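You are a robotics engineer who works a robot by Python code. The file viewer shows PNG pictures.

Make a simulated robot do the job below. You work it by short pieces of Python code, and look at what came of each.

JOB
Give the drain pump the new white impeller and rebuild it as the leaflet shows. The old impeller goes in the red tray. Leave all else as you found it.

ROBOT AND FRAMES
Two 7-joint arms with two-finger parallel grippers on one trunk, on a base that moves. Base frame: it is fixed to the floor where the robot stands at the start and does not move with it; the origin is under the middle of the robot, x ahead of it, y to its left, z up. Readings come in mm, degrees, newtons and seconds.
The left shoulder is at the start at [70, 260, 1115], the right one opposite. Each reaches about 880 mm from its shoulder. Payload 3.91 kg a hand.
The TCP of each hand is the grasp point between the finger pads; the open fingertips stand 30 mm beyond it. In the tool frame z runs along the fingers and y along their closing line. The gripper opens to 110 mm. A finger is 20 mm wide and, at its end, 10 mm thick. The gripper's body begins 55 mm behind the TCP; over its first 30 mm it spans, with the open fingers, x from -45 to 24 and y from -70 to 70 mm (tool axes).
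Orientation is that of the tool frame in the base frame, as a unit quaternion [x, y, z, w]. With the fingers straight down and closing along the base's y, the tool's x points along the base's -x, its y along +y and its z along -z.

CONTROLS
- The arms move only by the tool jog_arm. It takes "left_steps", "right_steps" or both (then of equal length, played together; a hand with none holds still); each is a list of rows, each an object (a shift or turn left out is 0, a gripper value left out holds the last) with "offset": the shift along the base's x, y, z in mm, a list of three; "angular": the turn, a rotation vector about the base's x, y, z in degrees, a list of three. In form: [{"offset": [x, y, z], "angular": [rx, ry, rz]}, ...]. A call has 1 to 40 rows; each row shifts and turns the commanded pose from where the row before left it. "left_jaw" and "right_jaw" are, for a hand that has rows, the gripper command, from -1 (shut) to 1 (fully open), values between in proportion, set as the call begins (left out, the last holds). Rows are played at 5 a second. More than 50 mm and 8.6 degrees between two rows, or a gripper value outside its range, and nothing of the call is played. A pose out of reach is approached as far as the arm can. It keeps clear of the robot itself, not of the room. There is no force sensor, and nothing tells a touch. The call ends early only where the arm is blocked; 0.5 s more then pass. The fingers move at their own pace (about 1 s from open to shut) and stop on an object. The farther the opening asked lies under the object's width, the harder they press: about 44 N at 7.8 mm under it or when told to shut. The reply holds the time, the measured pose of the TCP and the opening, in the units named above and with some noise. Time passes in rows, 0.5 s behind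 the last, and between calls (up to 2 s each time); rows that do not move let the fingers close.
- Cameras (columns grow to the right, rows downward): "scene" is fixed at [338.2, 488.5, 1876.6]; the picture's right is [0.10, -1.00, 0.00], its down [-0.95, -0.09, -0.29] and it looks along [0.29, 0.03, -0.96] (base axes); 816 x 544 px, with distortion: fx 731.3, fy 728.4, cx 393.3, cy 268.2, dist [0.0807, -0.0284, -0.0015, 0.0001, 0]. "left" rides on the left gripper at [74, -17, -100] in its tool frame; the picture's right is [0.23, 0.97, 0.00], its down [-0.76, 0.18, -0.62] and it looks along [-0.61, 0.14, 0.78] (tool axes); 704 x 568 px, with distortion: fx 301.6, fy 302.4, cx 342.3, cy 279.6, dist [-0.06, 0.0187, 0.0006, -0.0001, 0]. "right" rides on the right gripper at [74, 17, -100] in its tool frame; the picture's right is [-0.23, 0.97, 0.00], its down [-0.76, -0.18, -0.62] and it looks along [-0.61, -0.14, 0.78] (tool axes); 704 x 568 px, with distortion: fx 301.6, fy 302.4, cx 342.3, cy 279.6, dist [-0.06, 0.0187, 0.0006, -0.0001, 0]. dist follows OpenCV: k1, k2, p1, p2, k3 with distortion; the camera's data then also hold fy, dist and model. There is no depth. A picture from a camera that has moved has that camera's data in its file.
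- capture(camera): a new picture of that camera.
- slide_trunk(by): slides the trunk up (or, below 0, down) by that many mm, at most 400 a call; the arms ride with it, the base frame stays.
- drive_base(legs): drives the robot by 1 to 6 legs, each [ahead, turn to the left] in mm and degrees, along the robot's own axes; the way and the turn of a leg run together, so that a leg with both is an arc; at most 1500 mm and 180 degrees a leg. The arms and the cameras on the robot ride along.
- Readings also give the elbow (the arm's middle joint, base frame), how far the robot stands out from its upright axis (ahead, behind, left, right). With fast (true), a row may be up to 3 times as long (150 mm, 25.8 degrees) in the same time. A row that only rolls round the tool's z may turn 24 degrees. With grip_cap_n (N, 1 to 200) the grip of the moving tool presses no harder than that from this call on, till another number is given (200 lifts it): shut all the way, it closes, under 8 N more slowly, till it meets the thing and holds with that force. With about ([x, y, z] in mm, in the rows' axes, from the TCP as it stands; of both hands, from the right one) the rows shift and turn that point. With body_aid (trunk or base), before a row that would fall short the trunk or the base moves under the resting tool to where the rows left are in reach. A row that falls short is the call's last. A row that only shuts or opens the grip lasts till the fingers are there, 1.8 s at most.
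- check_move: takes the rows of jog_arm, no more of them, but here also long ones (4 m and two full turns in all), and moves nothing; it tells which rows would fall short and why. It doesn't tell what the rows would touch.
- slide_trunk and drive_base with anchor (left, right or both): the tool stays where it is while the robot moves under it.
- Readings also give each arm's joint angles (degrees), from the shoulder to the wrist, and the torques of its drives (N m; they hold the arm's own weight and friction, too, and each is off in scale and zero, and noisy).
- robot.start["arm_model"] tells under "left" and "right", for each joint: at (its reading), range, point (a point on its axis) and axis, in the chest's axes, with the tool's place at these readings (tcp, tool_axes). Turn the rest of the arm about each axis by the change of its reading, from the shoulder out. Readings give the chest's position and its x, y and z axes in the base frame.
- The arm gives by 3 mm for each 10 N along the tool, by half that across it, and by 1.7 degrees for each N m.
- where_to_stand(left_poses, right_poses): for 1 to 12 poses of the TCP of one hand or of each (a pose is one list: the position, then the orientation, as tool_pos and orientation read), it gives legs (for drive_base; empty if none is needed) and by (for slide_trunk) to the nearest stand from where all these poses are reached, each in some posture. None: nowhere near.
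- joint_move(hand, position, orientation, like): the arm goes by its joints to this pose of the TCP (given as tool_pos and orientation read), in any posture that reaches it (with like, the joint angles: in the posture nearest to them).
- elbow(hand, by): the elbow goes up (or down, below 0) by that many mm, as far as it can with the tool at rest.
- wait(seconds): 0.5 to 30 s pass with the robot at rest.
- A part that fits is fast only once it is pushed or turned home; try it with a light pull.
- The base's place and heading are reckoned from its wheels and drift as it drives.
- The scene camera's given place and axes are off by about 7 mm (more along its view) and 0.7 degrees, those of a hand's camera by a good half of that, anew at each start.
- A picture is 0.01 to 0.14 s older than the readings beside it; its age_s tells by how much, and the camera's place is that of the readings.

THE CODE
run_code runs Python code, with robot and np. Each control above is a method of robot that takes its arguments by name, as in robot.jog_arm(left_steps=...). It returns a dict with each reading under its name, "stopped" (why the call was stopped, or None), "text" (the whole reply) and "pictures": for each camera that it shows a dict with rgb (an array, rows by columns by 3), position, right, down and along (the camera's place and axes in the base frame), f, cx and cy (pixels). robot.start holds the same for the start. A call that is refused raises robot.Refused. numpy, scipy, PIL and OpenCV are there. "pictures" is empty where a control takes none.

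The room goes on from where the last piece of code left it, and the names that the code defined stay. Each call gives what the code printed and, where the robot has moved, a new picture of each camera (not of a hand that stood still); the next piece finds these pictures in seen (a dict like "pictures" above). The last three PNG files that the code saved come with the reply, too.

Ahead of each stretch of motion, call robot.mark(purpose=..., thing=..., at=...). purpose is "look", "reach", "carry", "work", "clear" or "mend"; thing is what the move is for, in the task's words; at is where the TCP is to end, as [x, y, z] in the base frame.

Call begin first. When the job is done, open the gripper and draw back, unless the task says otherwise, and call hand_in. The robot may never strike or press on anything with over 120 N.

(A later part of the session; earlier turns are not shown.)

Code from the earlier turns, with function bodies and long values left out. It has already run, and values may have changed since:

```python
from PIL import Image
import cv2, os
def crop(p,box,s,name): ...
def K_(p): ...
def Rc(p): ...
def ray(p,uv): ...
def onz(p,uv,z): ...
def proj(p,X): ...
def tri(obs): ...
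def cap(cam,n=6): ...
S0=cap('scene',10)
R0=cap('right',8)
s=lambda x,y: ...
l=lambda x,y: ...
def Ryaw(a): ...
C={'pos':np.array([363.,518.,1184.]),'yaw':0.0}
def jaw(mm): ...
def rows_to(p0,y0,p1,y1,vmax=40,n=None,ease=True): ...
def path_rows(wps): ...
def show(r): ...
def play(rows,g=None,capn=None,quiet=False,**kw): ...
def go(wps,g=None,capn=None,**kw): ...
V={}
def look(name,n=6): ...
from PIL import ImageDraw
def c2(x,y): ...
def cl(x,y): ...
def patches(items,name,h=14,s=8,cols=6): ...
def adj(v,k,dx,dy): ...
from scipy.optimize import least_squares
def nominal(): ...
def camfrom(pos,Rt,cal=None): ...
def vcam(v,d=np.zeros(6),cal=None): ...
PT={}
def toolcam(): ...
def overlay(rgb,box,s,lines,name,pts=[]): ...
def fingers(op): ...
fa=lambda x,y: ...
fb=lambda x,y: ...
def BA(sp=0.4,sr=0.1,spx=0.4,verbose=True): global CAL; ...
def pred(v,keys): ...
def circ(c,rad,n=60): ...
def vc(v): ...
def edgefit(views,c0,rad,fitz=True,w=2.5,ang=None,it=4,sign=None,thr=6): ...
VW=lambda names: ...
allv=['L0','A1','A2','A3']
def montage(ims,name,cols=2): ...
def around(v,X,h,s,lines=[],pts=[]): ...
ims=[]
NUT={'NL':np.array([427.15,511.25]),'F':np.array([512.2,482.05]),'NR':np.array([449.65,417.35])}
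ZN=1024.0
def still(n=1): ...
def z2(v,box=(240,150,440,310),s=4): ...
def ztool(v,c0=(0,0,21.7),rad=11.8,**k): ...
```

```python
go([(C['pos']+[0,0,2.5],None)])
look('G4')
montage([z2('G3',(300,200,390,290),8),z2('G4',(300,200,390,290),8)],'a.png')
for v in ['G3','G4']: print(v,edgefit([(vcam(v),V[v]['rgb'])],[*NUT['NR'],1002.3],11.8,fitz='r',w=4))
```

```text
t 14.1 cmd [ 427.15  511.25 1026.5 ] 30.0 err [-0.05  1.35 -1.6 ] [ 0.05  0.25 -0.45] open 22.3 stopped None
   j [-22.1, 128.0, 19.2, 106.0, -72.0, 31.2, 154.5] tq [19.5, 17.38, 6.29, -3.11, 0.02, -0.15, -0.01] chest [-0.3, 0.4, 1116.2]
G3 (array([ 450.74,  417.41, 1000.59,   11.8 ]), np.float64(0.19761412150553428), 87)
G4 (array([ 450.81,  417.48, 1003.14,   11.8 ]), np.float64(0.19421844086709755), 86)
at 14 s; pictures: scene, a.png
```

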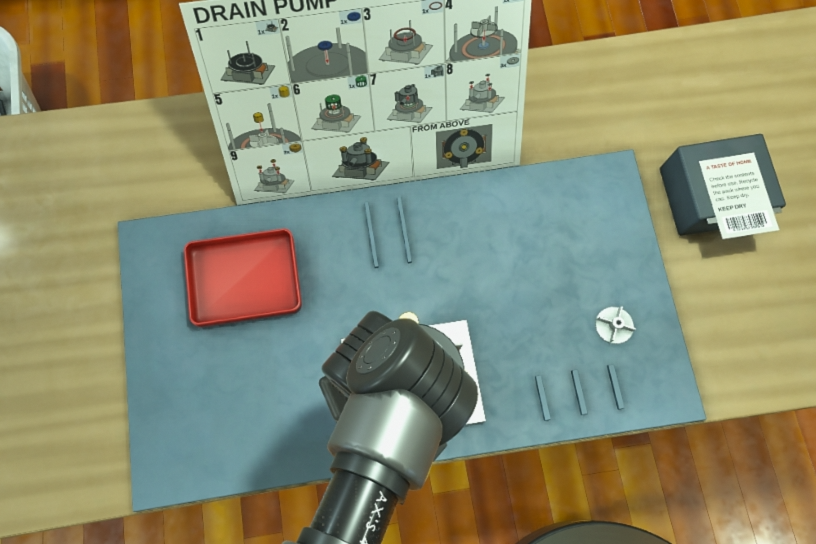

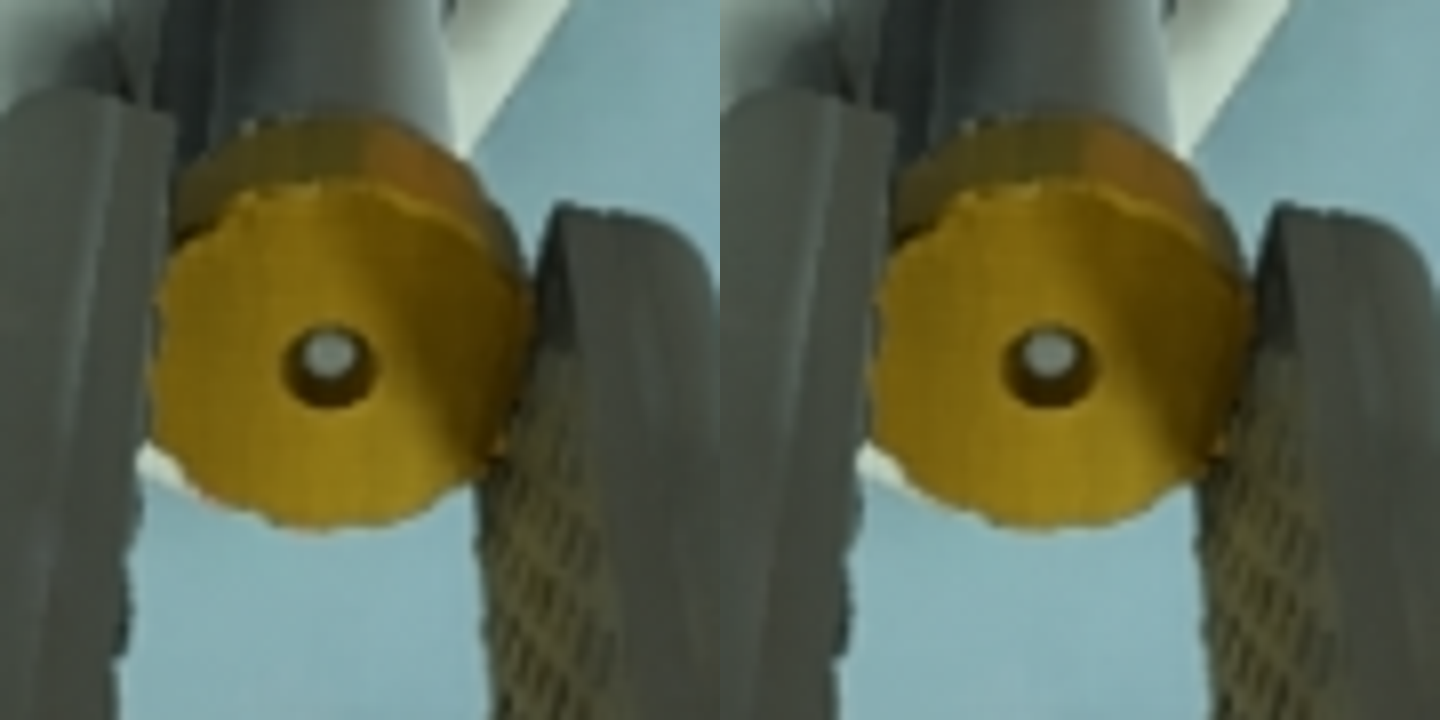

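```python
def up(dz): return [{'offset':[0,0,dz],'angular':[0,0,0]}]
def roll(a):
    n=int(np.ceil(abs(a)/23.9)); return [{'offset':[0,0,0],'angular':[0,0,a/n]} for i in range(n)]
def stroke_off(zgrip,pull=2.3,span=310):
    play(still(1)+up(zgrip-C['pos'][2])+roll(-span),g=33,quiet=True)
    return play(still(1)+up(pull)+roll(span),g=0)
play(up(-1.8),quiet=True)
play(still(1)+roll(-310),g=33)
r=play(still(1)+up(2.3)+roll(310),g=0)
look('G5')
montage([z2('G3',(300,200,390,290),8),z2('G5',(300,200,390,290),8)],'a.png')
for v in ['G5']: print(v,edgefit([(vcam(v),V[v]['rgb'])],[*NUT['NR'],1002.3],11.8,fitz='r',w=4))
```

```text
t 19.3 cmd [ 427.15  511.25 1024.7 ] -280.0 err [0.45 0.35 0.3 ] [ 0.07 -0.09 -0.3 ] open 33.4 stopped None
   j [-18.5, 136.7, 4.4, 107.8, -55.4, 35.1, -151.3] tq [16.66, 14.51, 4.32, -3.34, 0.12, -0.27, 0.04] chest [-0.2, -0.9, 1114.6]
t 23.0 cmd [ 427.15  511.25 1027.  ] 30.0 err [ 1.45  1.05 -1.3 ] [ 0.22  0.06 -0.09] open 22.4 stopped None
   j [-21.1, 129.4, 16.7, 106.3, -69.6, 31.8, 155.3] tq [19.65, 16.41, 6.59, -3.73, 0.51, 0.04, 0.03] chest [-0.0, -0.4, 1114.5]
G5 (array([ 450.4 ,  417.39, 1002.46,   11.8 ]), np.float64(0.187804053472509), 89)
at 23 s; pictures: scene, a.png
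```

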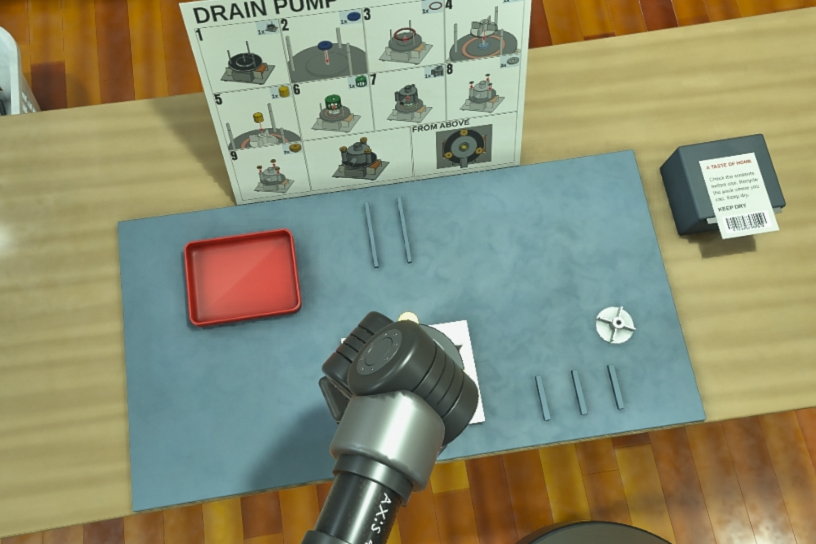

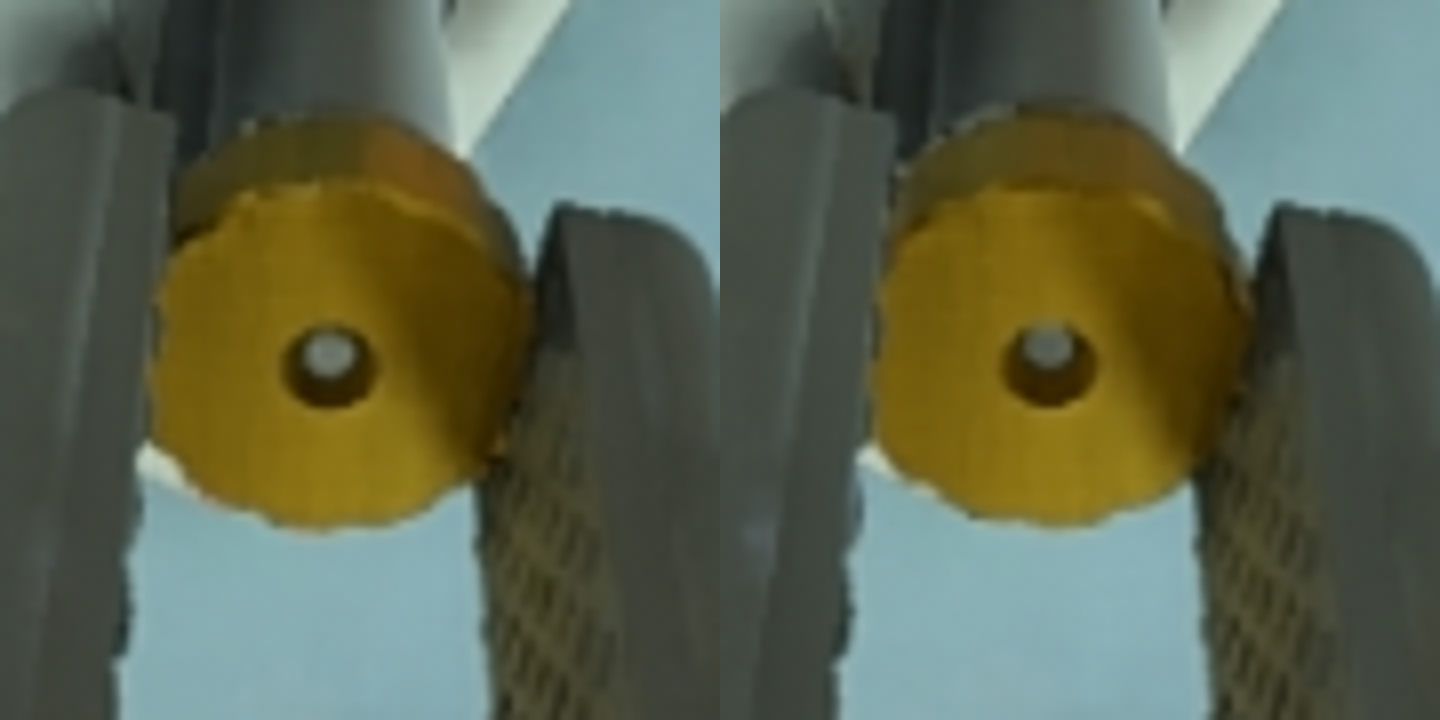

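```python
def stroke_off(zgrip,pull=3.0,span=310):
    play(up(zgrip+1.0-C['pos'][2]) if C['pos'][2]>zgrip+1.2 and False else still(1)+up(zgrip-C['pos'][2])+roll(-span),g=33,quiet=True)
    return play(still(1)+up(pull)+roll(span),g=0)
r=stroke_off(1025.7)
look('G6')
montage([z2('G5',(300,200,390,290),8),z2('G6',(300,200,390,290),8)],'a.png')
for v in ['G6']: print(v,edgefit([(vcam(v),V[v]['rgb'])],[*NUT['NR'],1002.3],11.8,fitz='r',w=4))
```

```text
t 31.1 cmd [ 427.15  511.25 1028.7 ] 30.0 err [-0.45  0.85 -1.3 ] [-0.06  0.22  0.13] open 22.0 stopped None
   j [-21.0, 129.4, 16.7, 106.2, -69.9, 32.2, 155.4] tq [20.09, 16.95, 6.43, -4.49, 0.75, -0.29, -0.01] chest [-0.5, 1.2, 1116.1]
G6 (array([ 450.81,  417.79, 1002.44,   11.8 ]), np.float64(0.20727079421732425), 86)
at 31 s; pictures: scene, a.png
```

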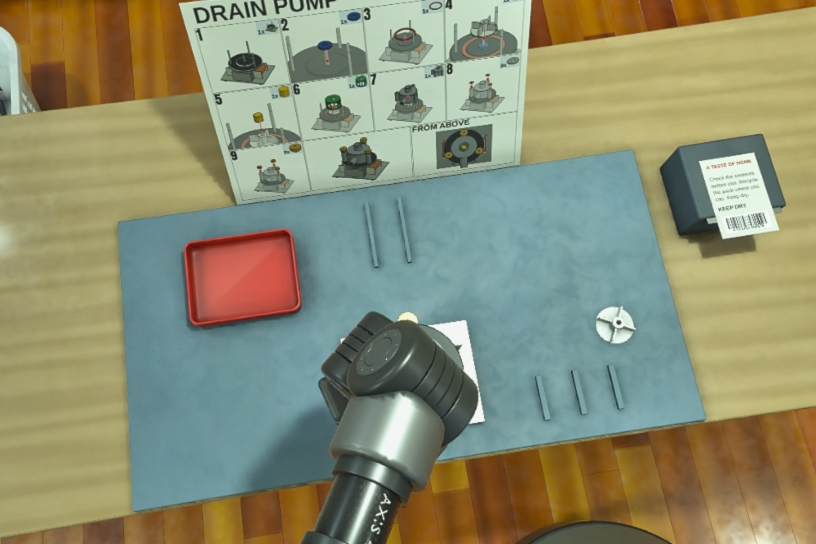

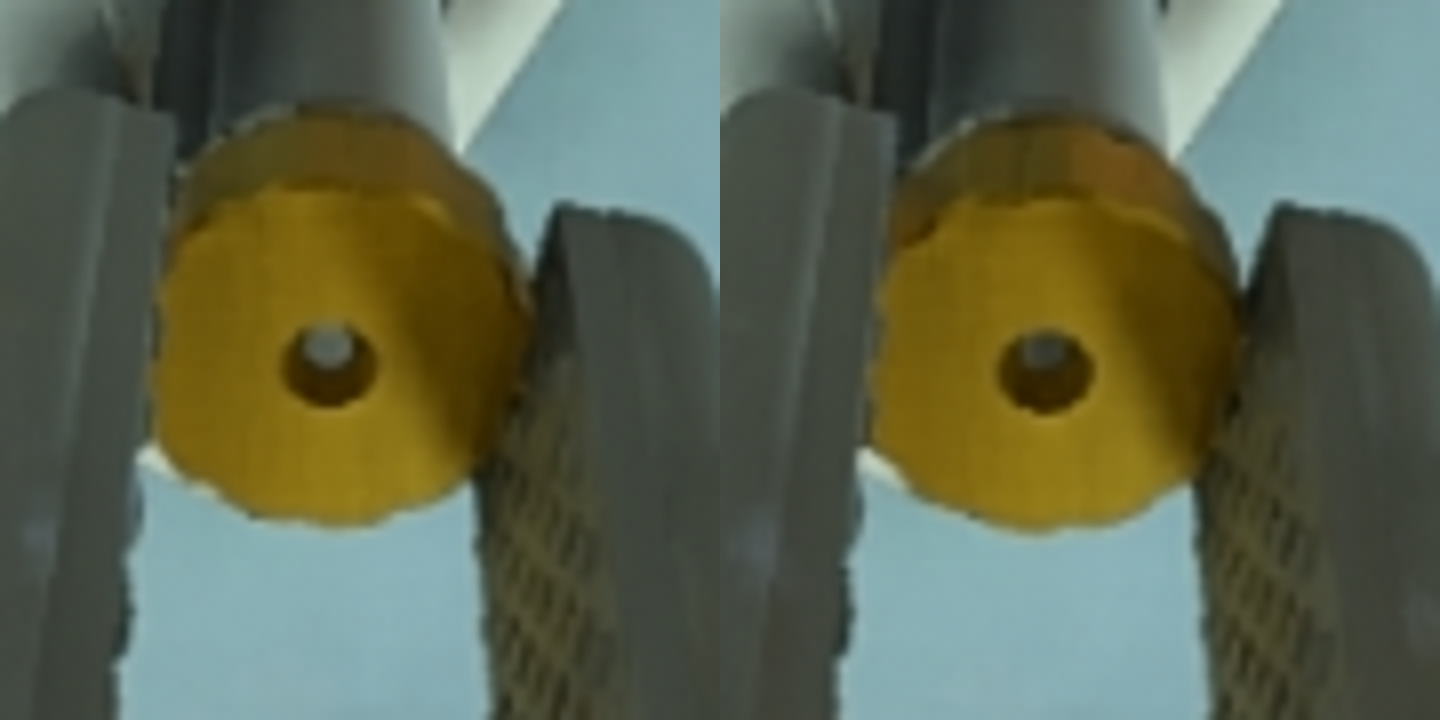

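```python
from scipy.ndimage import map_coordinates,gaussian_filter
def edges_of(c,im,P,T,w,thr=6):
    u=proj(c,P); t=proj(c,P+T*0.2)-u; t/=np.linalg.norm(t,axis=1)[:,None]; nn=np.c_[t[:,1],-t[:,0]]
    ss=np.arange(-w,w+.01,0.1); q=u[:,None,:]+nn[:,None,:]*ss[None,:,None]
    val=np.stack([map_coordinates(im[ch],[q[...,1],q[...,0]],order=3,mode='nearest',prefilter=False) for ch in range(3)],-1)
    g=np.linalg.norm(np.gradient(val,0.1,axis=1),axis=2); j=g.argmax(1)
    ok=(j>0)&(j<len(ss)-1)&(g.max(1)>thr)&(u[:,0]>4)&(u[:,0]<699)&(u[:,1]>4)&(u[:,1]<290+(u[:,0]-118)*0.16)
    return ok,q[np.arange(len(P)),j],nn
from scipy.ndimage import spline_filter
def prep(rgb): return [spline_filter(gaussian_filter(rgb[...,ch].astype(float),0.6),3) for ch in range(3)]
def cpts(c,rad,step=1.2):
    a=np.linspace(0,2*np.pi,max(24,int(2*np.pi*rad/step)),endpoint=False)
    return np.c_[c[0]+rad*np.cos(a),c[1]+rad*np.sin(a),np.full(len(a),c[2])],np.c_[-np.sin(a),np.cos(a),0*a]
def lpts(a,b,step=2.5):
    a=np.array(a,float);b=np.array(b,float);L=np.linalg.norm(b-a); t=np.linspace(0.03,.97,int(L/step))[:,None]
    return a+(b-a)*t,np.tile((b-a)/L,(len(t),1))
def handpose(v,model,sr=0.25,w=4,verbose=True):
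    P=np.vstack([m[0] for m in model]);T=np.vstack([m[1] for m in model]); im=prep(V[v]['rgb']); d=np.zeros(6)
    for k in range(5):
        ok,e,nn=edges_of(vcam(v,d),im,P,T,w)
        f=lambda d:np.r_[((proj(vcam(v,d),P[ok])-e[ok])*nn[ok]).sum(1),d[3:]/sr*0.4,d[:3]*0.02]
        o=least_squares(f,d,loss='cauchy',f_scale=0.4); d=o.x; w=max(1.5,w*0.7)
    if verbose: print(v,'true',V[v]['cmd'][0]+d[:3],'dev',d,'n',ok.sum(),'med',round(np.median(np.abs(o.fun)),2))
    return d
AX=np.array([460.15,469.55])
print(edgefit(VW(allv),[*AX,1012.9],15.0,fitz=False))
cover_model=[cpts([*AX,1012.9],11.7),cpts([*AX,986.5],41.25)]
nut_model=lambda ks:[cpts([*NUT[k],1002.35],11.8) for k in ks]
PL={k:PT[k].copy() for k in ['pNL','pNR','pFL']}
for k in PL: PL[k][2]=878
PL['pFR']=PL['pNR']+PL['pFL']-PL['pNL']
plate_model=[lpts(PL[a],PL[b]) for a,b in [('pNL','pNR'),('pNR','pFR'),('pFR','pFL'),('pFL','pNL')]]
for v in ['A3','G1','G2','G3','G4','G5','G6']: handpose(v,cover_model+nut_model(['F','NR']))
montage([z2(v,(305,200,380,275),10) for v in ['G1','G3','G5','G6']],'a.png')
```

```text
(array([ 460.05,  469.58, 1012.9 ,   14.66]), np.float64(0.20051609840880266), 300)
A3 true [ 427.8   510.73 1046.56] dev [ 0.54 -0.43  0.56  0.07  0.16  0.02] n 317 med 0.19
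G1 true [ 427.42  510.96 1024.29] dev [ 0.27 -0.29  0.29  0.01  0.23 -0.07] n 303 med 0.19
G2 true [ 427.2   510.93 1024.32] dev [ 0.05 -0.32  0.32 -0.1   0.37  0.23] n 309 med 0.2
G3 true [ 426.66  511.02 1025.19] dev [-0.49 -0.23  1.19 -0.03  0.32 -0.02] n 288 med 0.19
G4 true [ 426.73  511.06 1025.14] dev [-0.42 -0.19 -1.36 -0.08  0.34 -0.13] n 286 med 0.19
G5 true [ 426.31  510.84 1026.58] dev [-0.84 -0.41 -0.42  0.15  0.17  0.35] n 300 med 0.19
G6 true [ 425.62  510.38 1027.97] dev [-1.53 -0.87 -0.73  0.01  0.3   0.63] n 298 med 0.19
at 31 s; pictures: a.png
```

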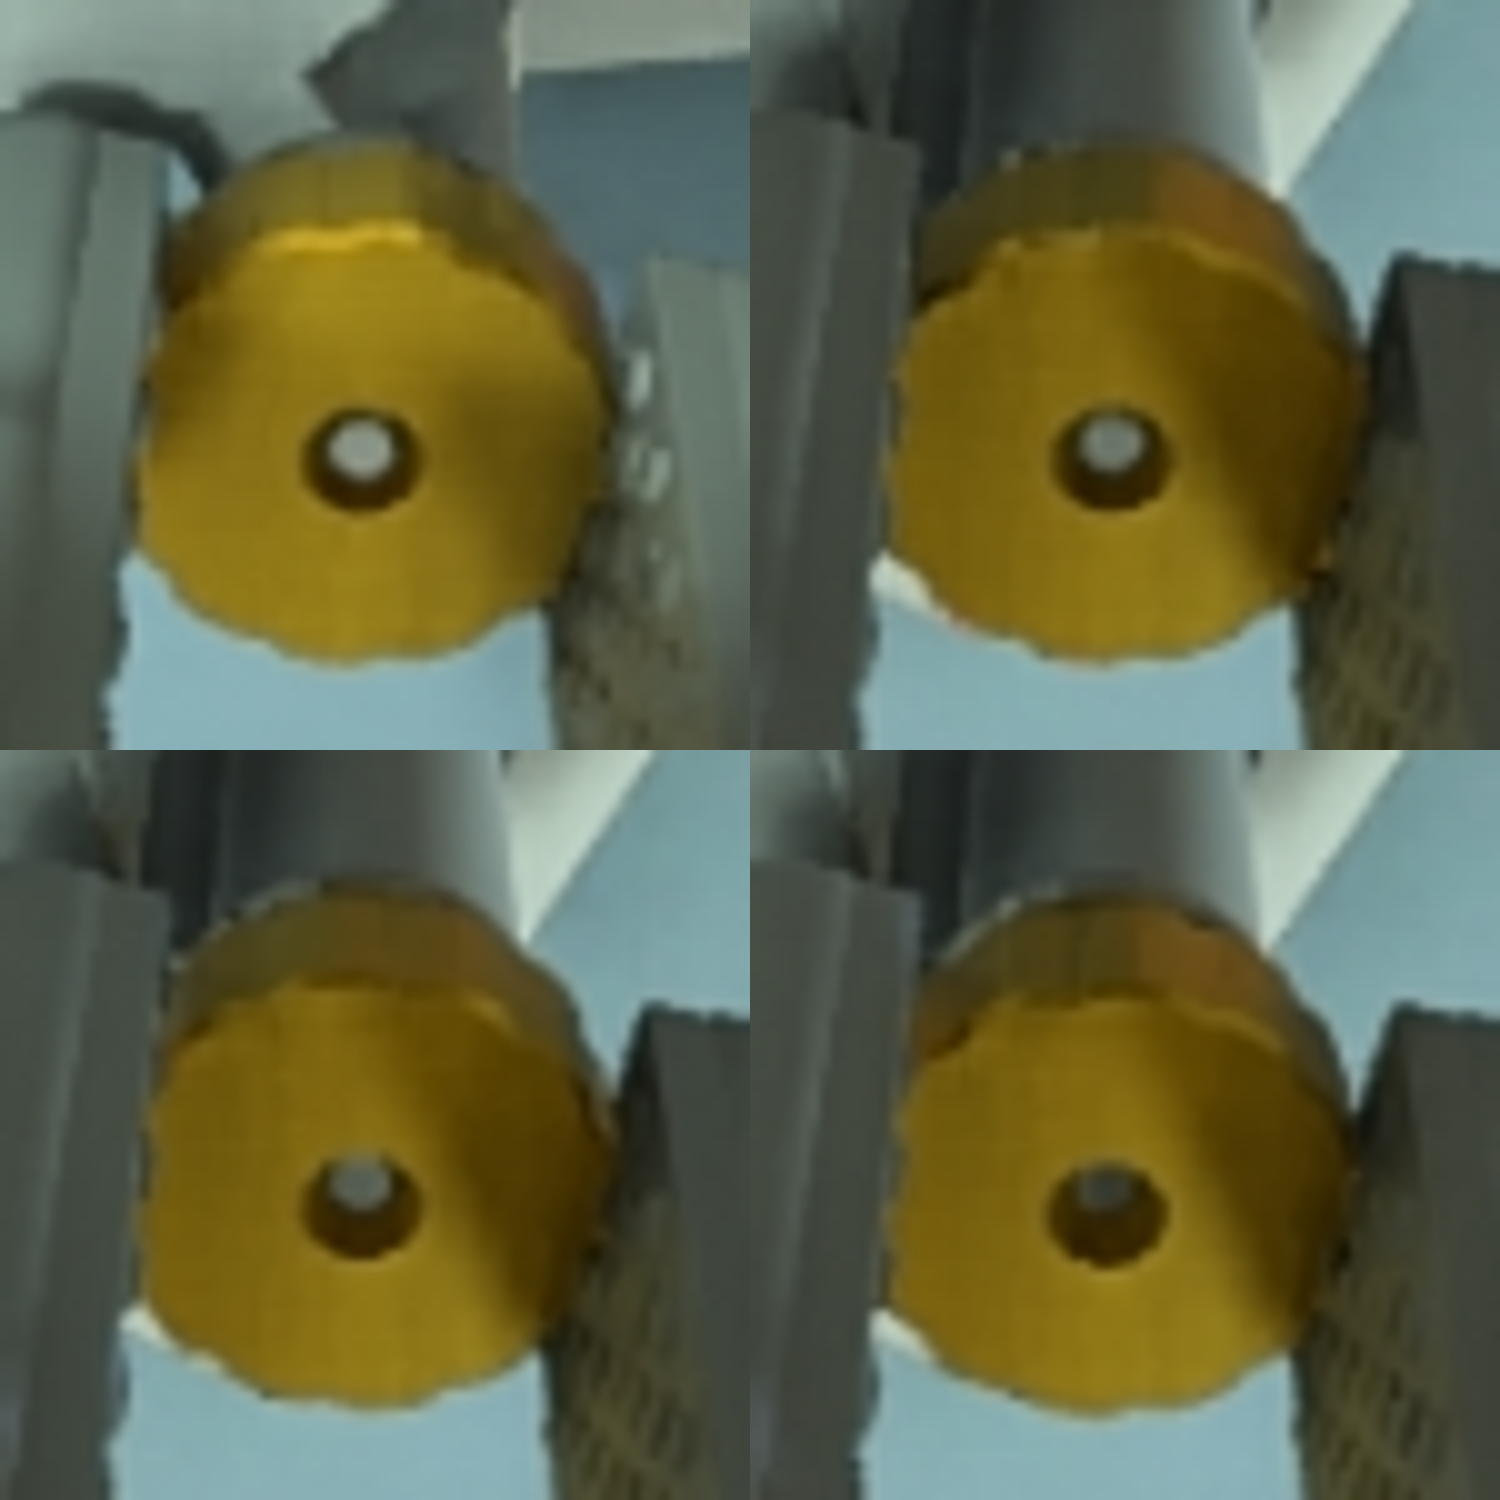

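```python
def shift(a,b,box):
    A=cv2.cvtColor(a,cv2.COLOR_RGB2GRAY).astype(np.float32);B=cv2.cvtColor(b,cv2.COLOR_RGB2GRAY).astype(np.float32)
    x0,y0,x1,y1=box; W=np.array([[1,0,x0],[0,1,y0]],np.float32)
    cc,W=cv2.findTransformECC(A[y0:y1,x0:x1],B,W,cv2.MOTION_TRANSLATION,(3,100,1e-6),None,3)
    return np.round(W[:,2]-[x0,y0],2),round(cc,3)
S1=cap('scene',8)
print('plate corner',shift(S0['rgb'],S1['rgb'],(455,313,476,335)),'imp',shift(S0['rgb'],S1['rgb'],(590,300,640,350)),'tray',shift(S0['rgb'],S1['rgb'],(180,225,305,330)))
R1=cap('right',8)
print('right cam plate',shift(R0['rgb'],R1['rgb'],(612,135,640,160)),shift(R0['rgb'],R1['rgb'],(608,210,635,235)),'ribs',shift(R0['rgb'],R1['rgb'],(508,155,570,220)))
for v in ['G4','G5','G6']:
    print(v,'plateNL',shift(V['G3']['rgb'],V[v]['rgb'],(395,120,425,150)),'mat',shift(V['G3']['rgb'],V[v]['rgb'],(630,230,670,270)),'nutNR',shift(V['G3']['rgb'],V[v]['rgb'],(90,100,170,175)),'inlet',shift(V['G3']['rgb'],V[v]['rgb'],(185,210,258,278)),'hole',shift(V['G3']['rgb'],V[v]['rgb'],(322,246,360,270)))
```

```text
plate corner (array([-0.49,  0.12]), 0.999) imp (array([-0.02, -0.02]), 0.999) tray (array([ 0.02, -0.01]), 1.0)
right cam plate (array([ 0.67, -0.07]), 0.996) (array([0.35, 0.04]), 0.998) ribs (array([-0.4 ,  0.35]), 0.995)
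G4 plateNL (array([-0.04,  0.01]), 0.999) mat (array([ 0.5 , -0.22]), 0.998) nutNR (array([0.05, 0.31]), 0.999) inlet (array([0.04, 0.11]), 1.0) hole (array([-0.16, -0.01]), 0.996)
G5 plateNL (array([-0.23, -0.51]), 0.998) mat (array([-0.77, -0.68]), 0.997) nutNR (array([ 1.72, -1.49]), 0.996) inlet (array([ 0.74, -1.61]), 0.998) hole (array([-0.32, -0.39]), 0.99)
G6 plateNL (array([-1.23,  1.46]), 0.996) mat (array([-4.03,  2.21]), 0.991) nutNR (array([ 4.64, -0.97]), 0.979) inlet (array([ 1.64, -2.07]), 0.993) hole (array([-0.43,  0.24]), 0.989)
at 31 s; pictures: none, as the robot has not moved
```

```python
play(up(-1.6),quiet=True)
play(still(1)+roll(-310),g=33)
look('G7')
cover_model=[cpts([*AX,1012.9],11.7),cpts([*AX,1012.9],14.66),cpts([*AX,986.5],41.25)]
d=handpose('G7',cover_model+nut_model(['F','NR']))
d=handpose('G7',cover_model+nut_model(['F','NR'])+plate_model,sr=0.15)
print(ztool('G7',fitz='xy',w=3),ztool('G7',fitz='r',w=3))
montage([z2(v,(290,190,395,275),7) for v in ['G1','G7']],'a.png')
```

```text
t 35.0 cmd [ 427.15  511.25 1027.1 ] -280.0 err [0.15 0.05 1.3 ] [ 0.07 -0.09 -0.39] open 33.3 stopped None
   j [-18.1, 137.0, 4.4, 107.8, -55.5, 35.4, -151.5] tq [16.15, 15.07, 4.45, -3.9, 0.07, -0.03, 0.01] chest [-0.1, -0.3, 1115.3]
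G7 true [ 426.94  509.35 1028.36] dev [-0.21 -1.9   1.26  0.04 -0.15  0.02] n 374 med 0.2
G7 true [ 427.01  509.41 1028.4 ] dev [-0.14 -1.84  1.3  -0.08 -0.01  0.03] n 458 med 0.2
(array([-0.19, -0.01, 21.7 , 11.8 ]), np.float64(0.2994916032988987), 87) (array([ 0.75, -0.21, 20.26, 11.8 ]), np.float64(0.1981868240501783), 81)
at 35 s; pictures: scene, left, a.png
```

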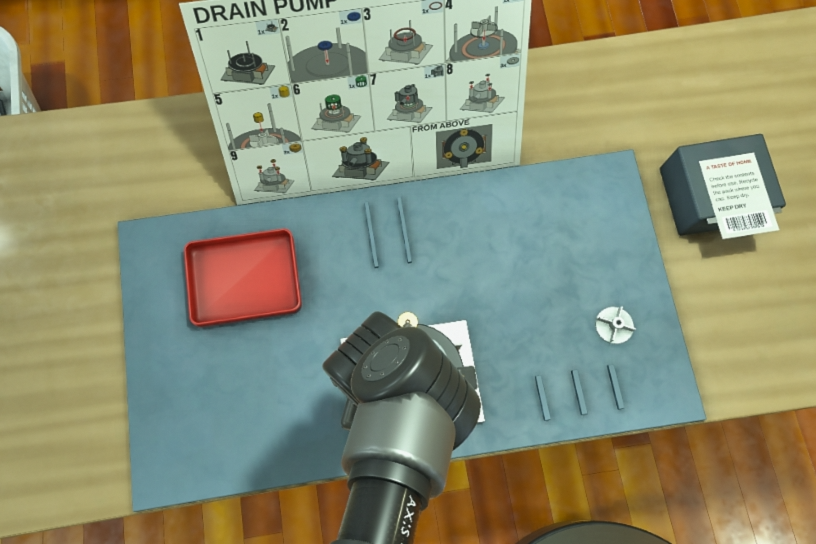

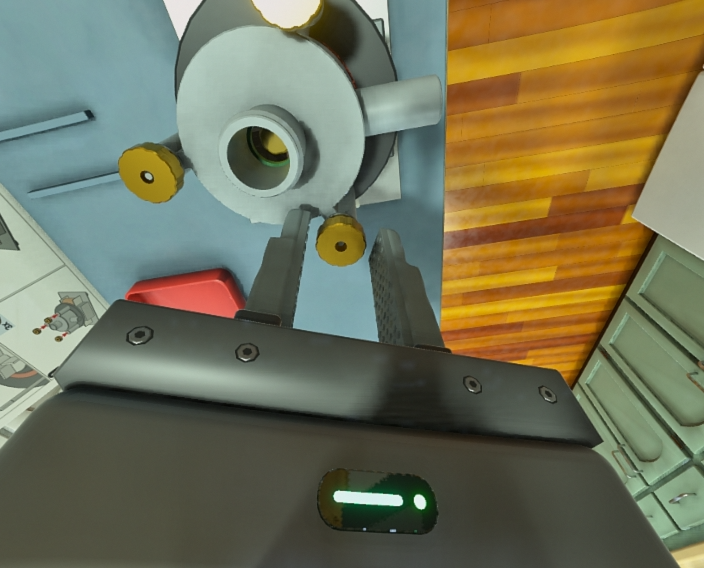

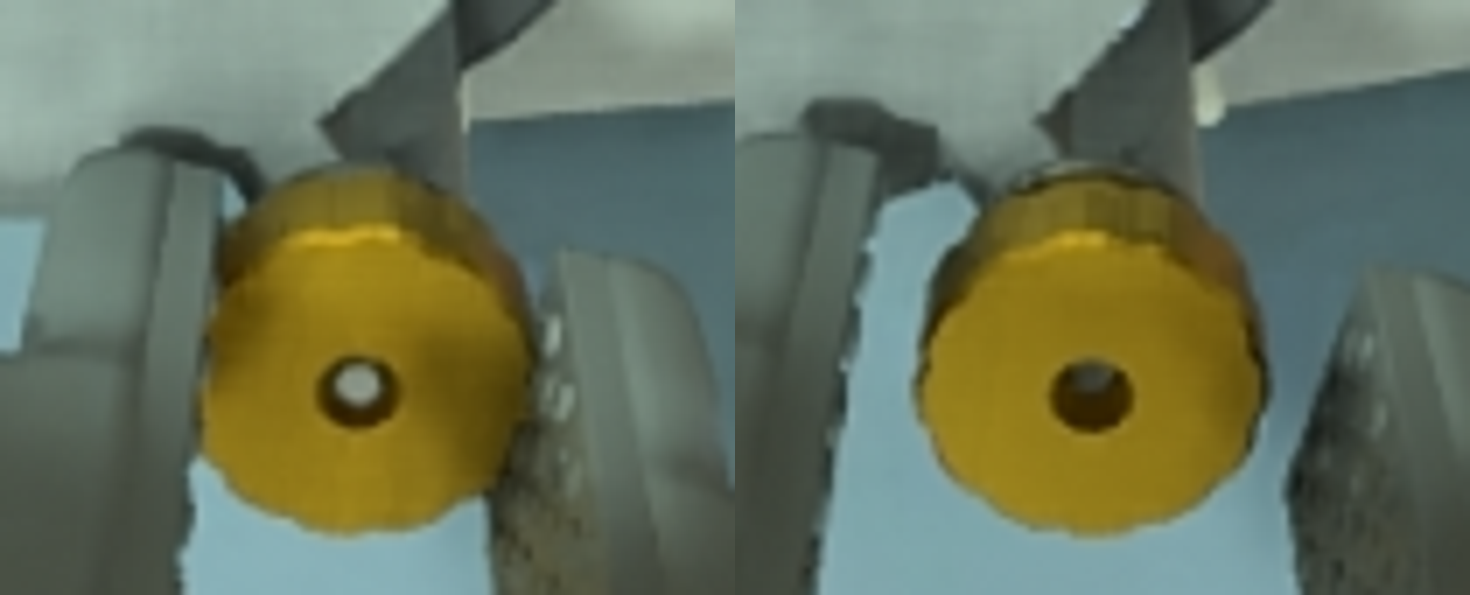

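```python
go([([427.25,512.8,1025.6],None)],quiet=True)
play(still(1)+roll(155)+up(0.9)+roll(155),g=0)
look('G8')
play(up(2.5))
look('G9')
M1=cover_model+nut_model(['F','NR'])+plate_model
for v in ['G8','G9']: handpose(v,M1,sr=0.15)
montage([z2(v,(290,190,395,275),7) for v in ['G8','G9']],'a.png')
```

```text
t 39.7 cmd [ 427.25  512.8  1026.5 ] 30.0 err [0.45 0.3  0.  ] [ 0.03 -0.11 -0.2 ] open 22.2 stopped None
   j [-20.6, 129.3, 16.4, 106.1, -69.6, 31.9, 154.8] tq [15.55, 15.69, 4.8, -2.66, -0.56, 0.08, 0.05] chest [0.4, -0.8, 1114.7]
t 40.4 cmd [ 427.25  512.8  1029.  ] 30.0 err [ 0.45  0.3  -2.5 ] [ 0.03 -0.11 -0.2 ] open 22.2 stopped None
   j [-20.5, 129.3, 16.5, 106.3, -69.7, 31.9, 154.9] tq [20.35, 16.91, 5.95, -3.27, -0.33, 0.05, -0.07] chest [0.8, 1.2, 1114.0]
G8 true [ 426.94  511.42 1027.33] dev [-0.31 -1.38  0.83 -0.19 -0.03 -0.05] n 488 med 0.2
G9 true [ 426.94  511.4  1027.33] dev [-0.31 -1.4  -1.67 -0.18 -0.02 -0.09] n 484 med 0.21
at 40 s; pictures: scene, left, a.png
```

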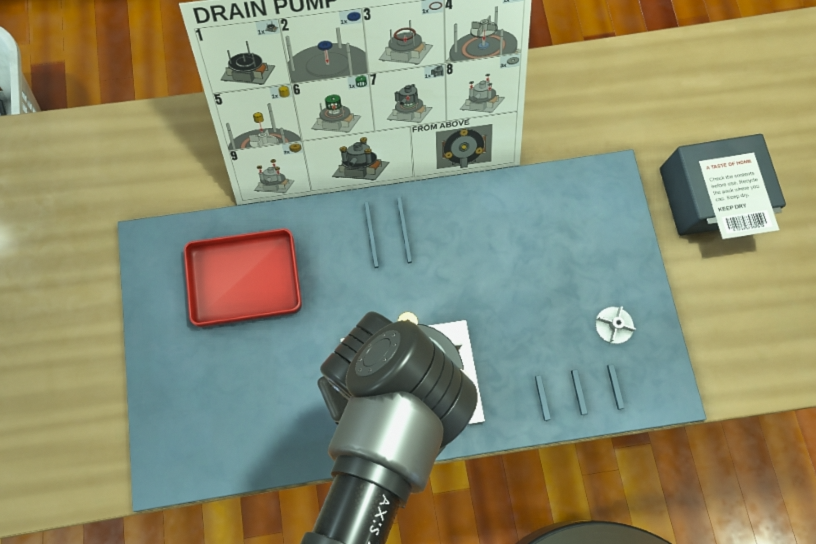

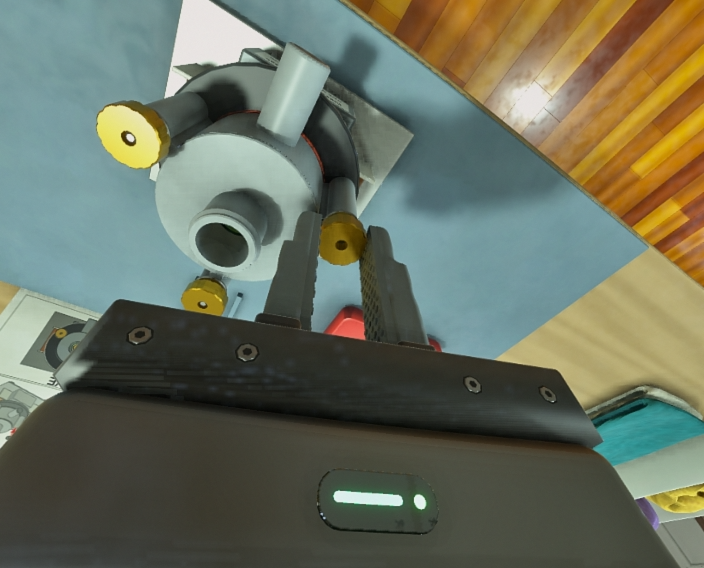

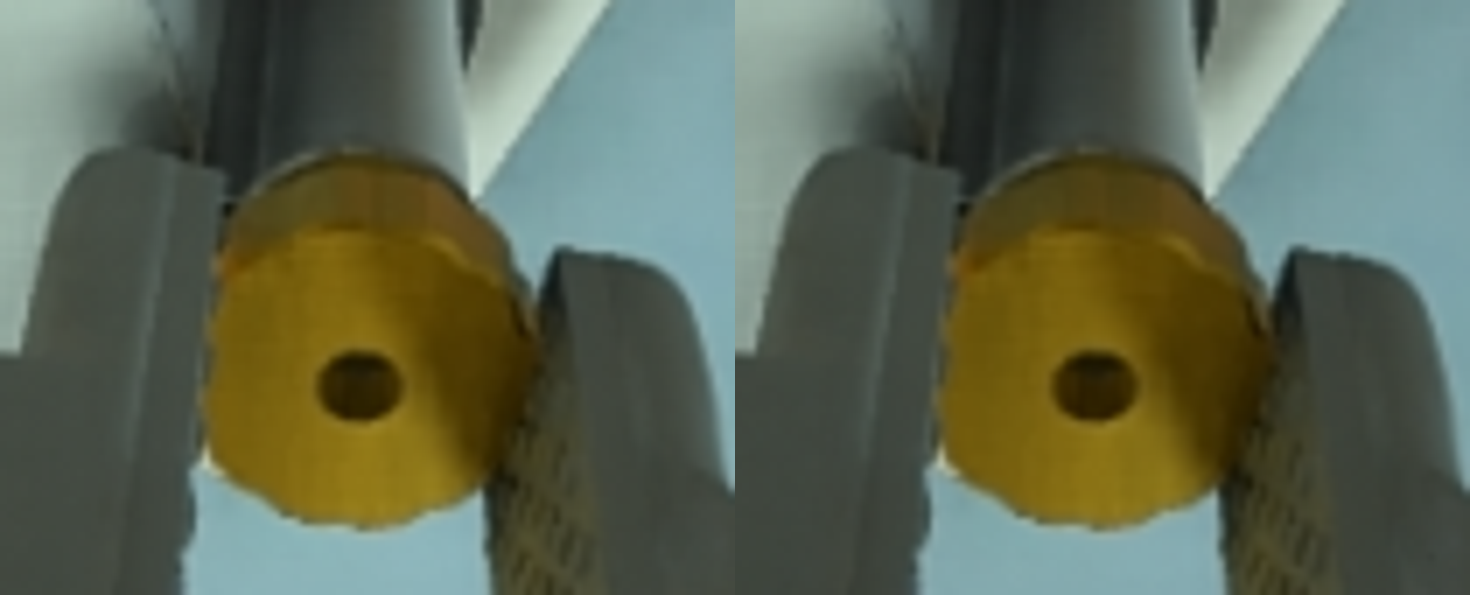

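```python
def stroke_off(z,span=310,test=2.0):
    play(up(z-C['pos'][2]),quiet=True)
    play(still(1)+roll(-span),g=33,quiet=True)
    return play(still(1)+roll(span/2)+up(0.9)+roll(span/2)+(up(test) if test else []),g=0)
stroke_off(1026.6)
look('G10'); handpose('G10',M1,sr=0.15)
montage([z2(v,(290,190,395,275),7) for v in ['G9','G10']],'a.png')
```

```text
t 48.5 cmd [ 427.25  512.8  1029.5 ] 30.0 err [ 0.45 -0.7   0.  ] [ 0.22  0.06 -0.09] open 22.0 stopped None
   j [-21.3, 129.0, 17.7, 105.8, -70.9, 31.9, 154.7] tq [17.43, 16.12, 5.48, -2.95, 0.16, -0.11, -0.1] chest [-0.7, 0.2, 1116.8]
G10 true [ 427.04  511.02 1030.01] dev [-0.21 -1.78  0.51 -0.14  0.2   0.17] n 508 med 0.21
at 48 s; pictures: scene, a.png
```

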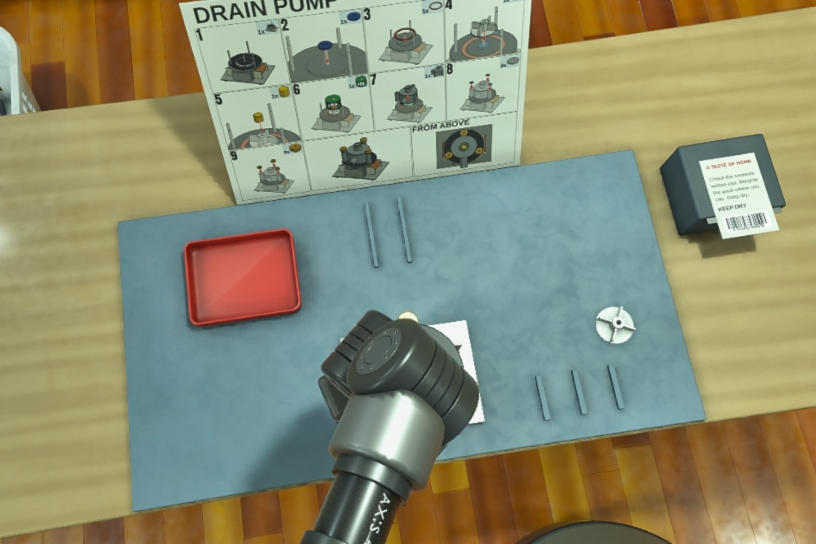

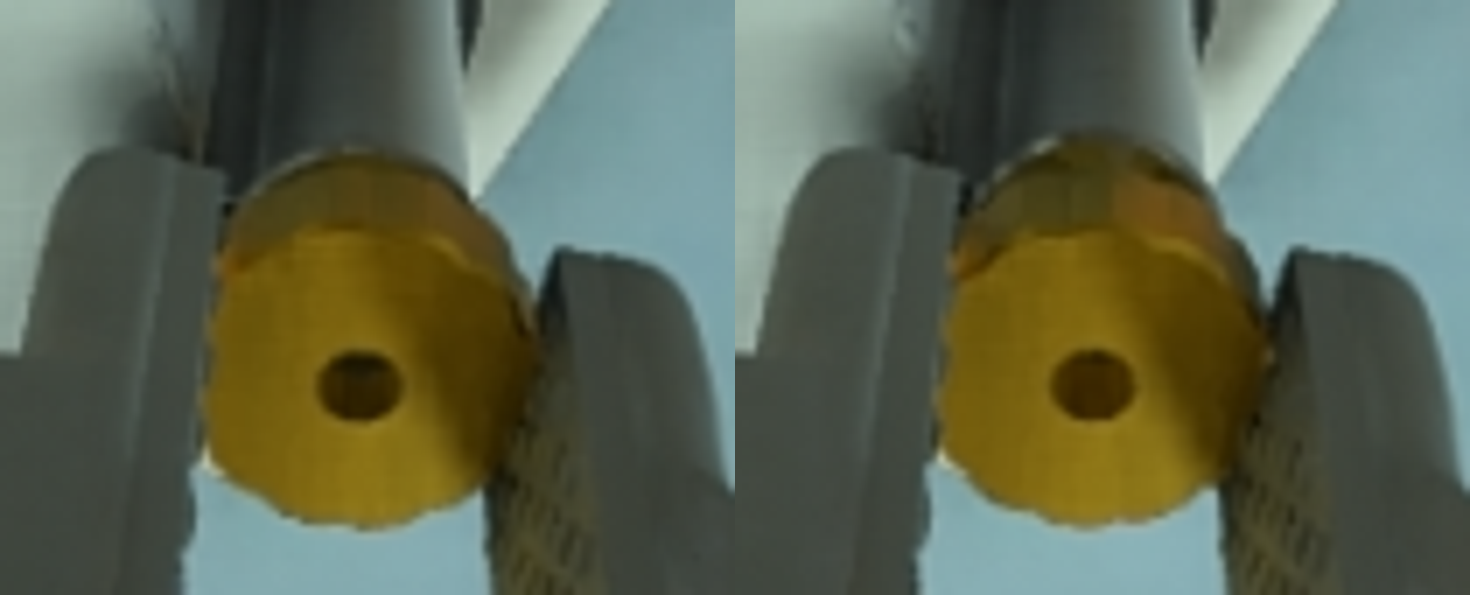

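```python
def zc(v,box,s):
    im=Image.fromarray(V[v]['rgb']).crop(box).resize(((box[2]-box[0])*s,(box[3]-box[1])*s),Image.BICUBIC); d=ImageDraw.Draw(im)
    for x in range((box[0]+9)//10*10,box[2],10): d.line(((x+.5-box[0])*s,0,(x+.5-box[0])*s,6),fill=(255,0,0)); d.text(((x+.5-box[0])*s+2,6),str(x),fill=(255,0,0))
    for y in range((box[1]+9)//10*10,box[3],10): d.line((0,(y+.5-box[1])*s,6,(y+.5-box[1])*s),fill=(255,0,0)); d.text((8,(y+.5-box[1])*s-4),str(y),fill=(255,0,0))
    return im
# height of the mat from its texture: plane sweep between hand views
def warp_top(c,rgb,x0,x1,y0,y1,z,res=1.0):
    xs=np.arange(x1,x0,-res); ys=np.arange(y1,y0,-res); X,Y=np.meshgrid(xs,ys,indexing='ij')
    uv=proj(c,np.c_[X.ravel(),Y.ravel(),np.full(X.size,z)]).reshape(X.shape+(2,)).astype(np.float32)
    return cv2.remap(rgb,uv[...,0],uv[...,1],cv2.INTER_CUBIC)
def hp(im):
    g=im.astype(np.float32).mean(2); return cv2.GaussianBlur(g,(0,0),2)-cv2.GaussianBlur(g,(0,0),10)
for (va,vb,reg) in [('L0','A2',(380,470,640,720)),('L0','A2',(490,560,250,350)),('L0','A1',(470,560,610,660)),('L0','A1',(590,650,600,640))]:
    sc=[]
    for z in np.arange(855,880,1.):
        a=hp(warp_top(vc(va),V[va]['rgb'],*reg,z));b=hp(warp_top(vc(vb),V[vb]['rgb'],*reg,z)); sc.append(np.corrcoef(a.ravel(),b.ravel())[0,1])
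    print(va,vb,855+np.argmax(sc),max(sc))
montage([Image.fromarray(warp_top(vc(v),V[v]['rgb'],390,600,150,380,871,0.3)) for v in ['L0','A2']],'a.png')
montage([Image.fromarray(warp_top(vc(v),V[v]['rgb'],590,740,440,600,871,0.3)) for v in ['L0','A1','A3']],'b.png',3)
```

```text
L0 A2 865 0.15006144424643295
L0 A2 868 0.15580317948173295
L0 A1 879 0.49825018728517295
L0 A1 864 0.9548140220499258
at 48 s; pictures: a.png, b.png
```

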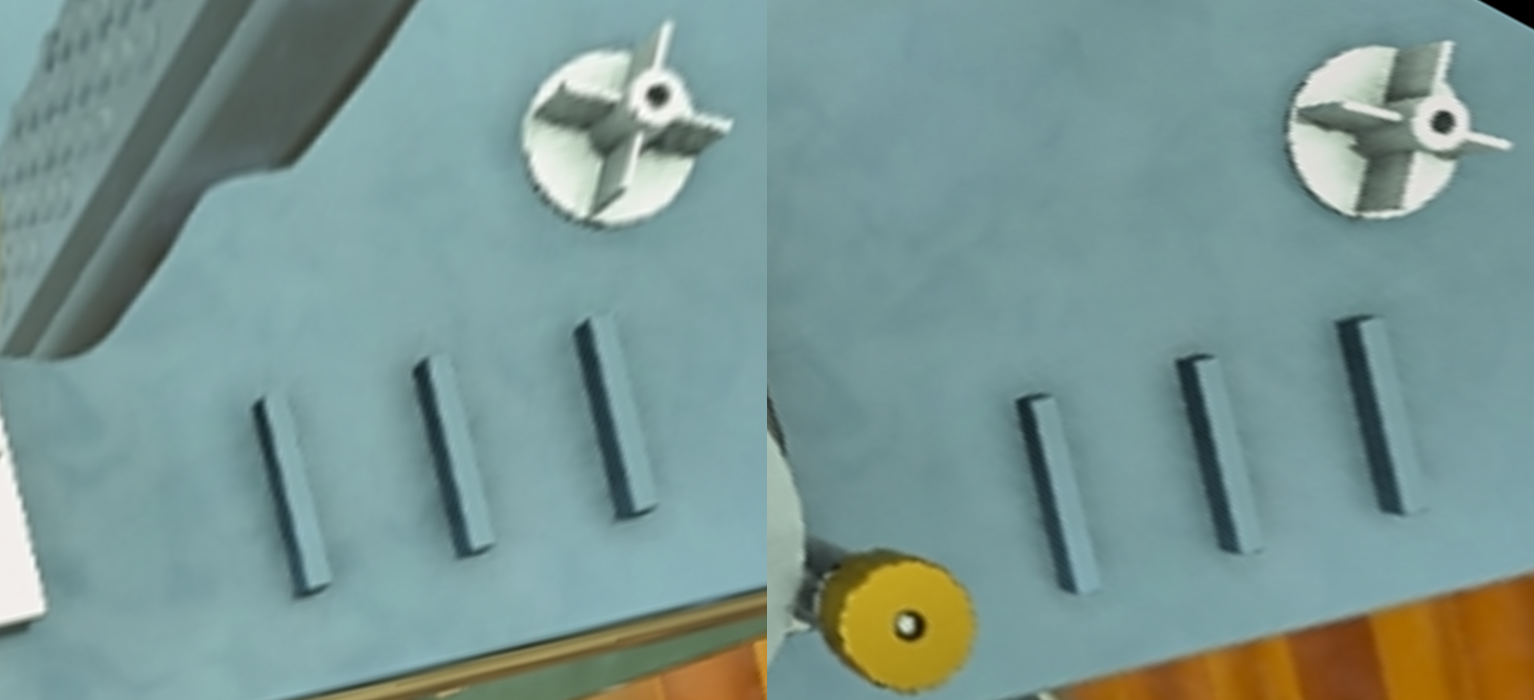

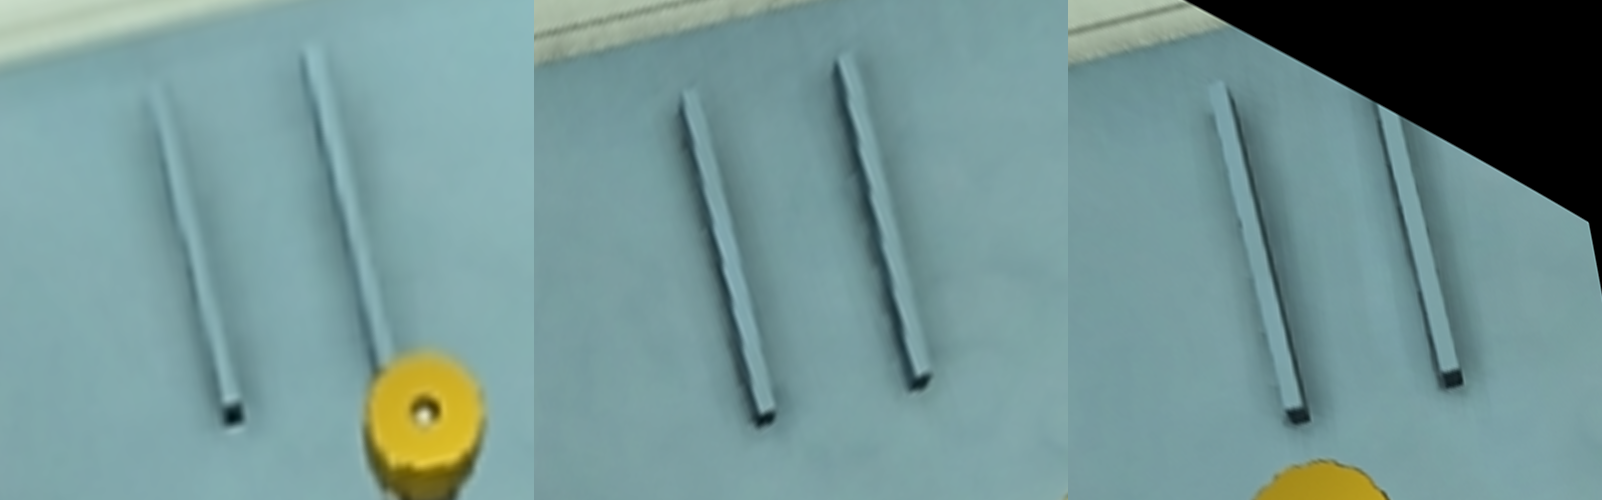

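```python
def flow_rows(pts,yaw=None,vmax=42,acc=14,rad=30,yspan=(0,1),v0=6,v1=6,p0=None,y0=None):
    p0=C['pos'] if p0 is None else np.array(p0,float); y0=C['yaw'] if y0 is None else y0
    P=[p0.copy()]+[np.array(p,float) for p in pts]; out=[P[0]]
    for i in range(1,len(P)-1):
        a,b,c=P[i-1],P[i],P[i+1]; la=np.linalg.norm(a-b); lc=np.linalg.norm(c-b)
        rr=rad[i-1] if isinstance(rad,(list,tuple)) else rad
        ra=min(rr,la*(1 if i==1 else .5)); rc=min(rr,lc*(1 if i==len(P)-2 else .5))
        A=b+(a-b)/la*ra; B=b+(c-b)/lc*rc
        for t in np.linspace(0,1,15): out.append((1-t)**2*A+2*t*(1-t)*b+t*t*B)
    out.append(P[-1]); out=np.array(out); s=np.r_[0,np.cumsum(np.linalg.norm(np.diff(out,axis=0),axis=1))]; L=s[-1]
    ss=np.linspace(0,L,400); v=np.minimum(vmax,np.minimum(np.sqrt(v0**2+2*acc*ss),np.sqrt(v1**2+2*acc*(L-ss))))
    t=np.r_[0,np.cumsum(np.diff(ss)/(0.5*(v[1:]+v[:-1])))]
    dy=0 if yaw is None else yaw-y0
    n=max(1,int(np.ceil(t[-1])),int(np.ceil(abs(dy)/8.4/(yspan[1]-yspan[0]))))
    fr=np.linspace(0,1,n+1); sk=np.interp(fr*t[-1],t,ss); Q=np.stack([np.interp(sk,s,out[:,j]) for j in range(3)],1)
    Y=dy*np.clip((fr-yspan[0])/(yspan[1]-yspan[0]),0,1)
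    return [{'offset':(Q[i+1]-Q[i]).tolist(),'angular':[0,0,float(Y[i+1]-Y[i])]} for i in range(n)]
def flow(pts,yaw=None,g=None,capn=None,quiet=False,pre=[],post=[],**k): return play(pre+flow_rows(pts,yaw,**k)+post,g,capn,quiet)
SPOT={'NL':np.array([375.,650]),'NR':np.array([425.,662]),'F':np.array([475.,674])}
robot.mark(purpose='carry',thing='near left thumb nut',at=[*SPOT['NL'],897])
p=C['pos'].copy()
flow([p+[0,0,28]],vmax=15)
look('W1')
flow([[*SPOT['NL'],1060],[*SPOT['NL'],912]],rad=70)
look('M1')
montage([z2(v,(270,150,420,290),5) for v in ['W1','M1']],'a.png')
```

```text
t 49.4 cmd [ 427.25  512.8  1057.5 ] 30.0 err [-0.05 -0.5  -0.4 ] [ 0.14 -0.08 -0.34] open 22.0 stopped None
   j [-18.9, 131.2, 17.6, 103.7, -73.1, 35.5, 152.3] tq [16.38, 16.01, 4.91, -3.65, -0.1, -0.08, -0.09] chest [0.5, 0.2, 1116.1]
t 51.7 cmd [375. 650. 912.] 30.0 err [ 0.2 -0.9  1.5] [ 0.14 -0.08 -0.34] open 22.0 stopped None
   j [-18.5, 117.5, -6.8, 95.2, -60.4, 23.3, 134.1] tq [15.09, 22.14, 4.89, -2.44, -0.15, -0.09, -0.03] chest [-0.6, 0.4, 1114.1]
at 52 s; pictures: scene, left, a.png
```

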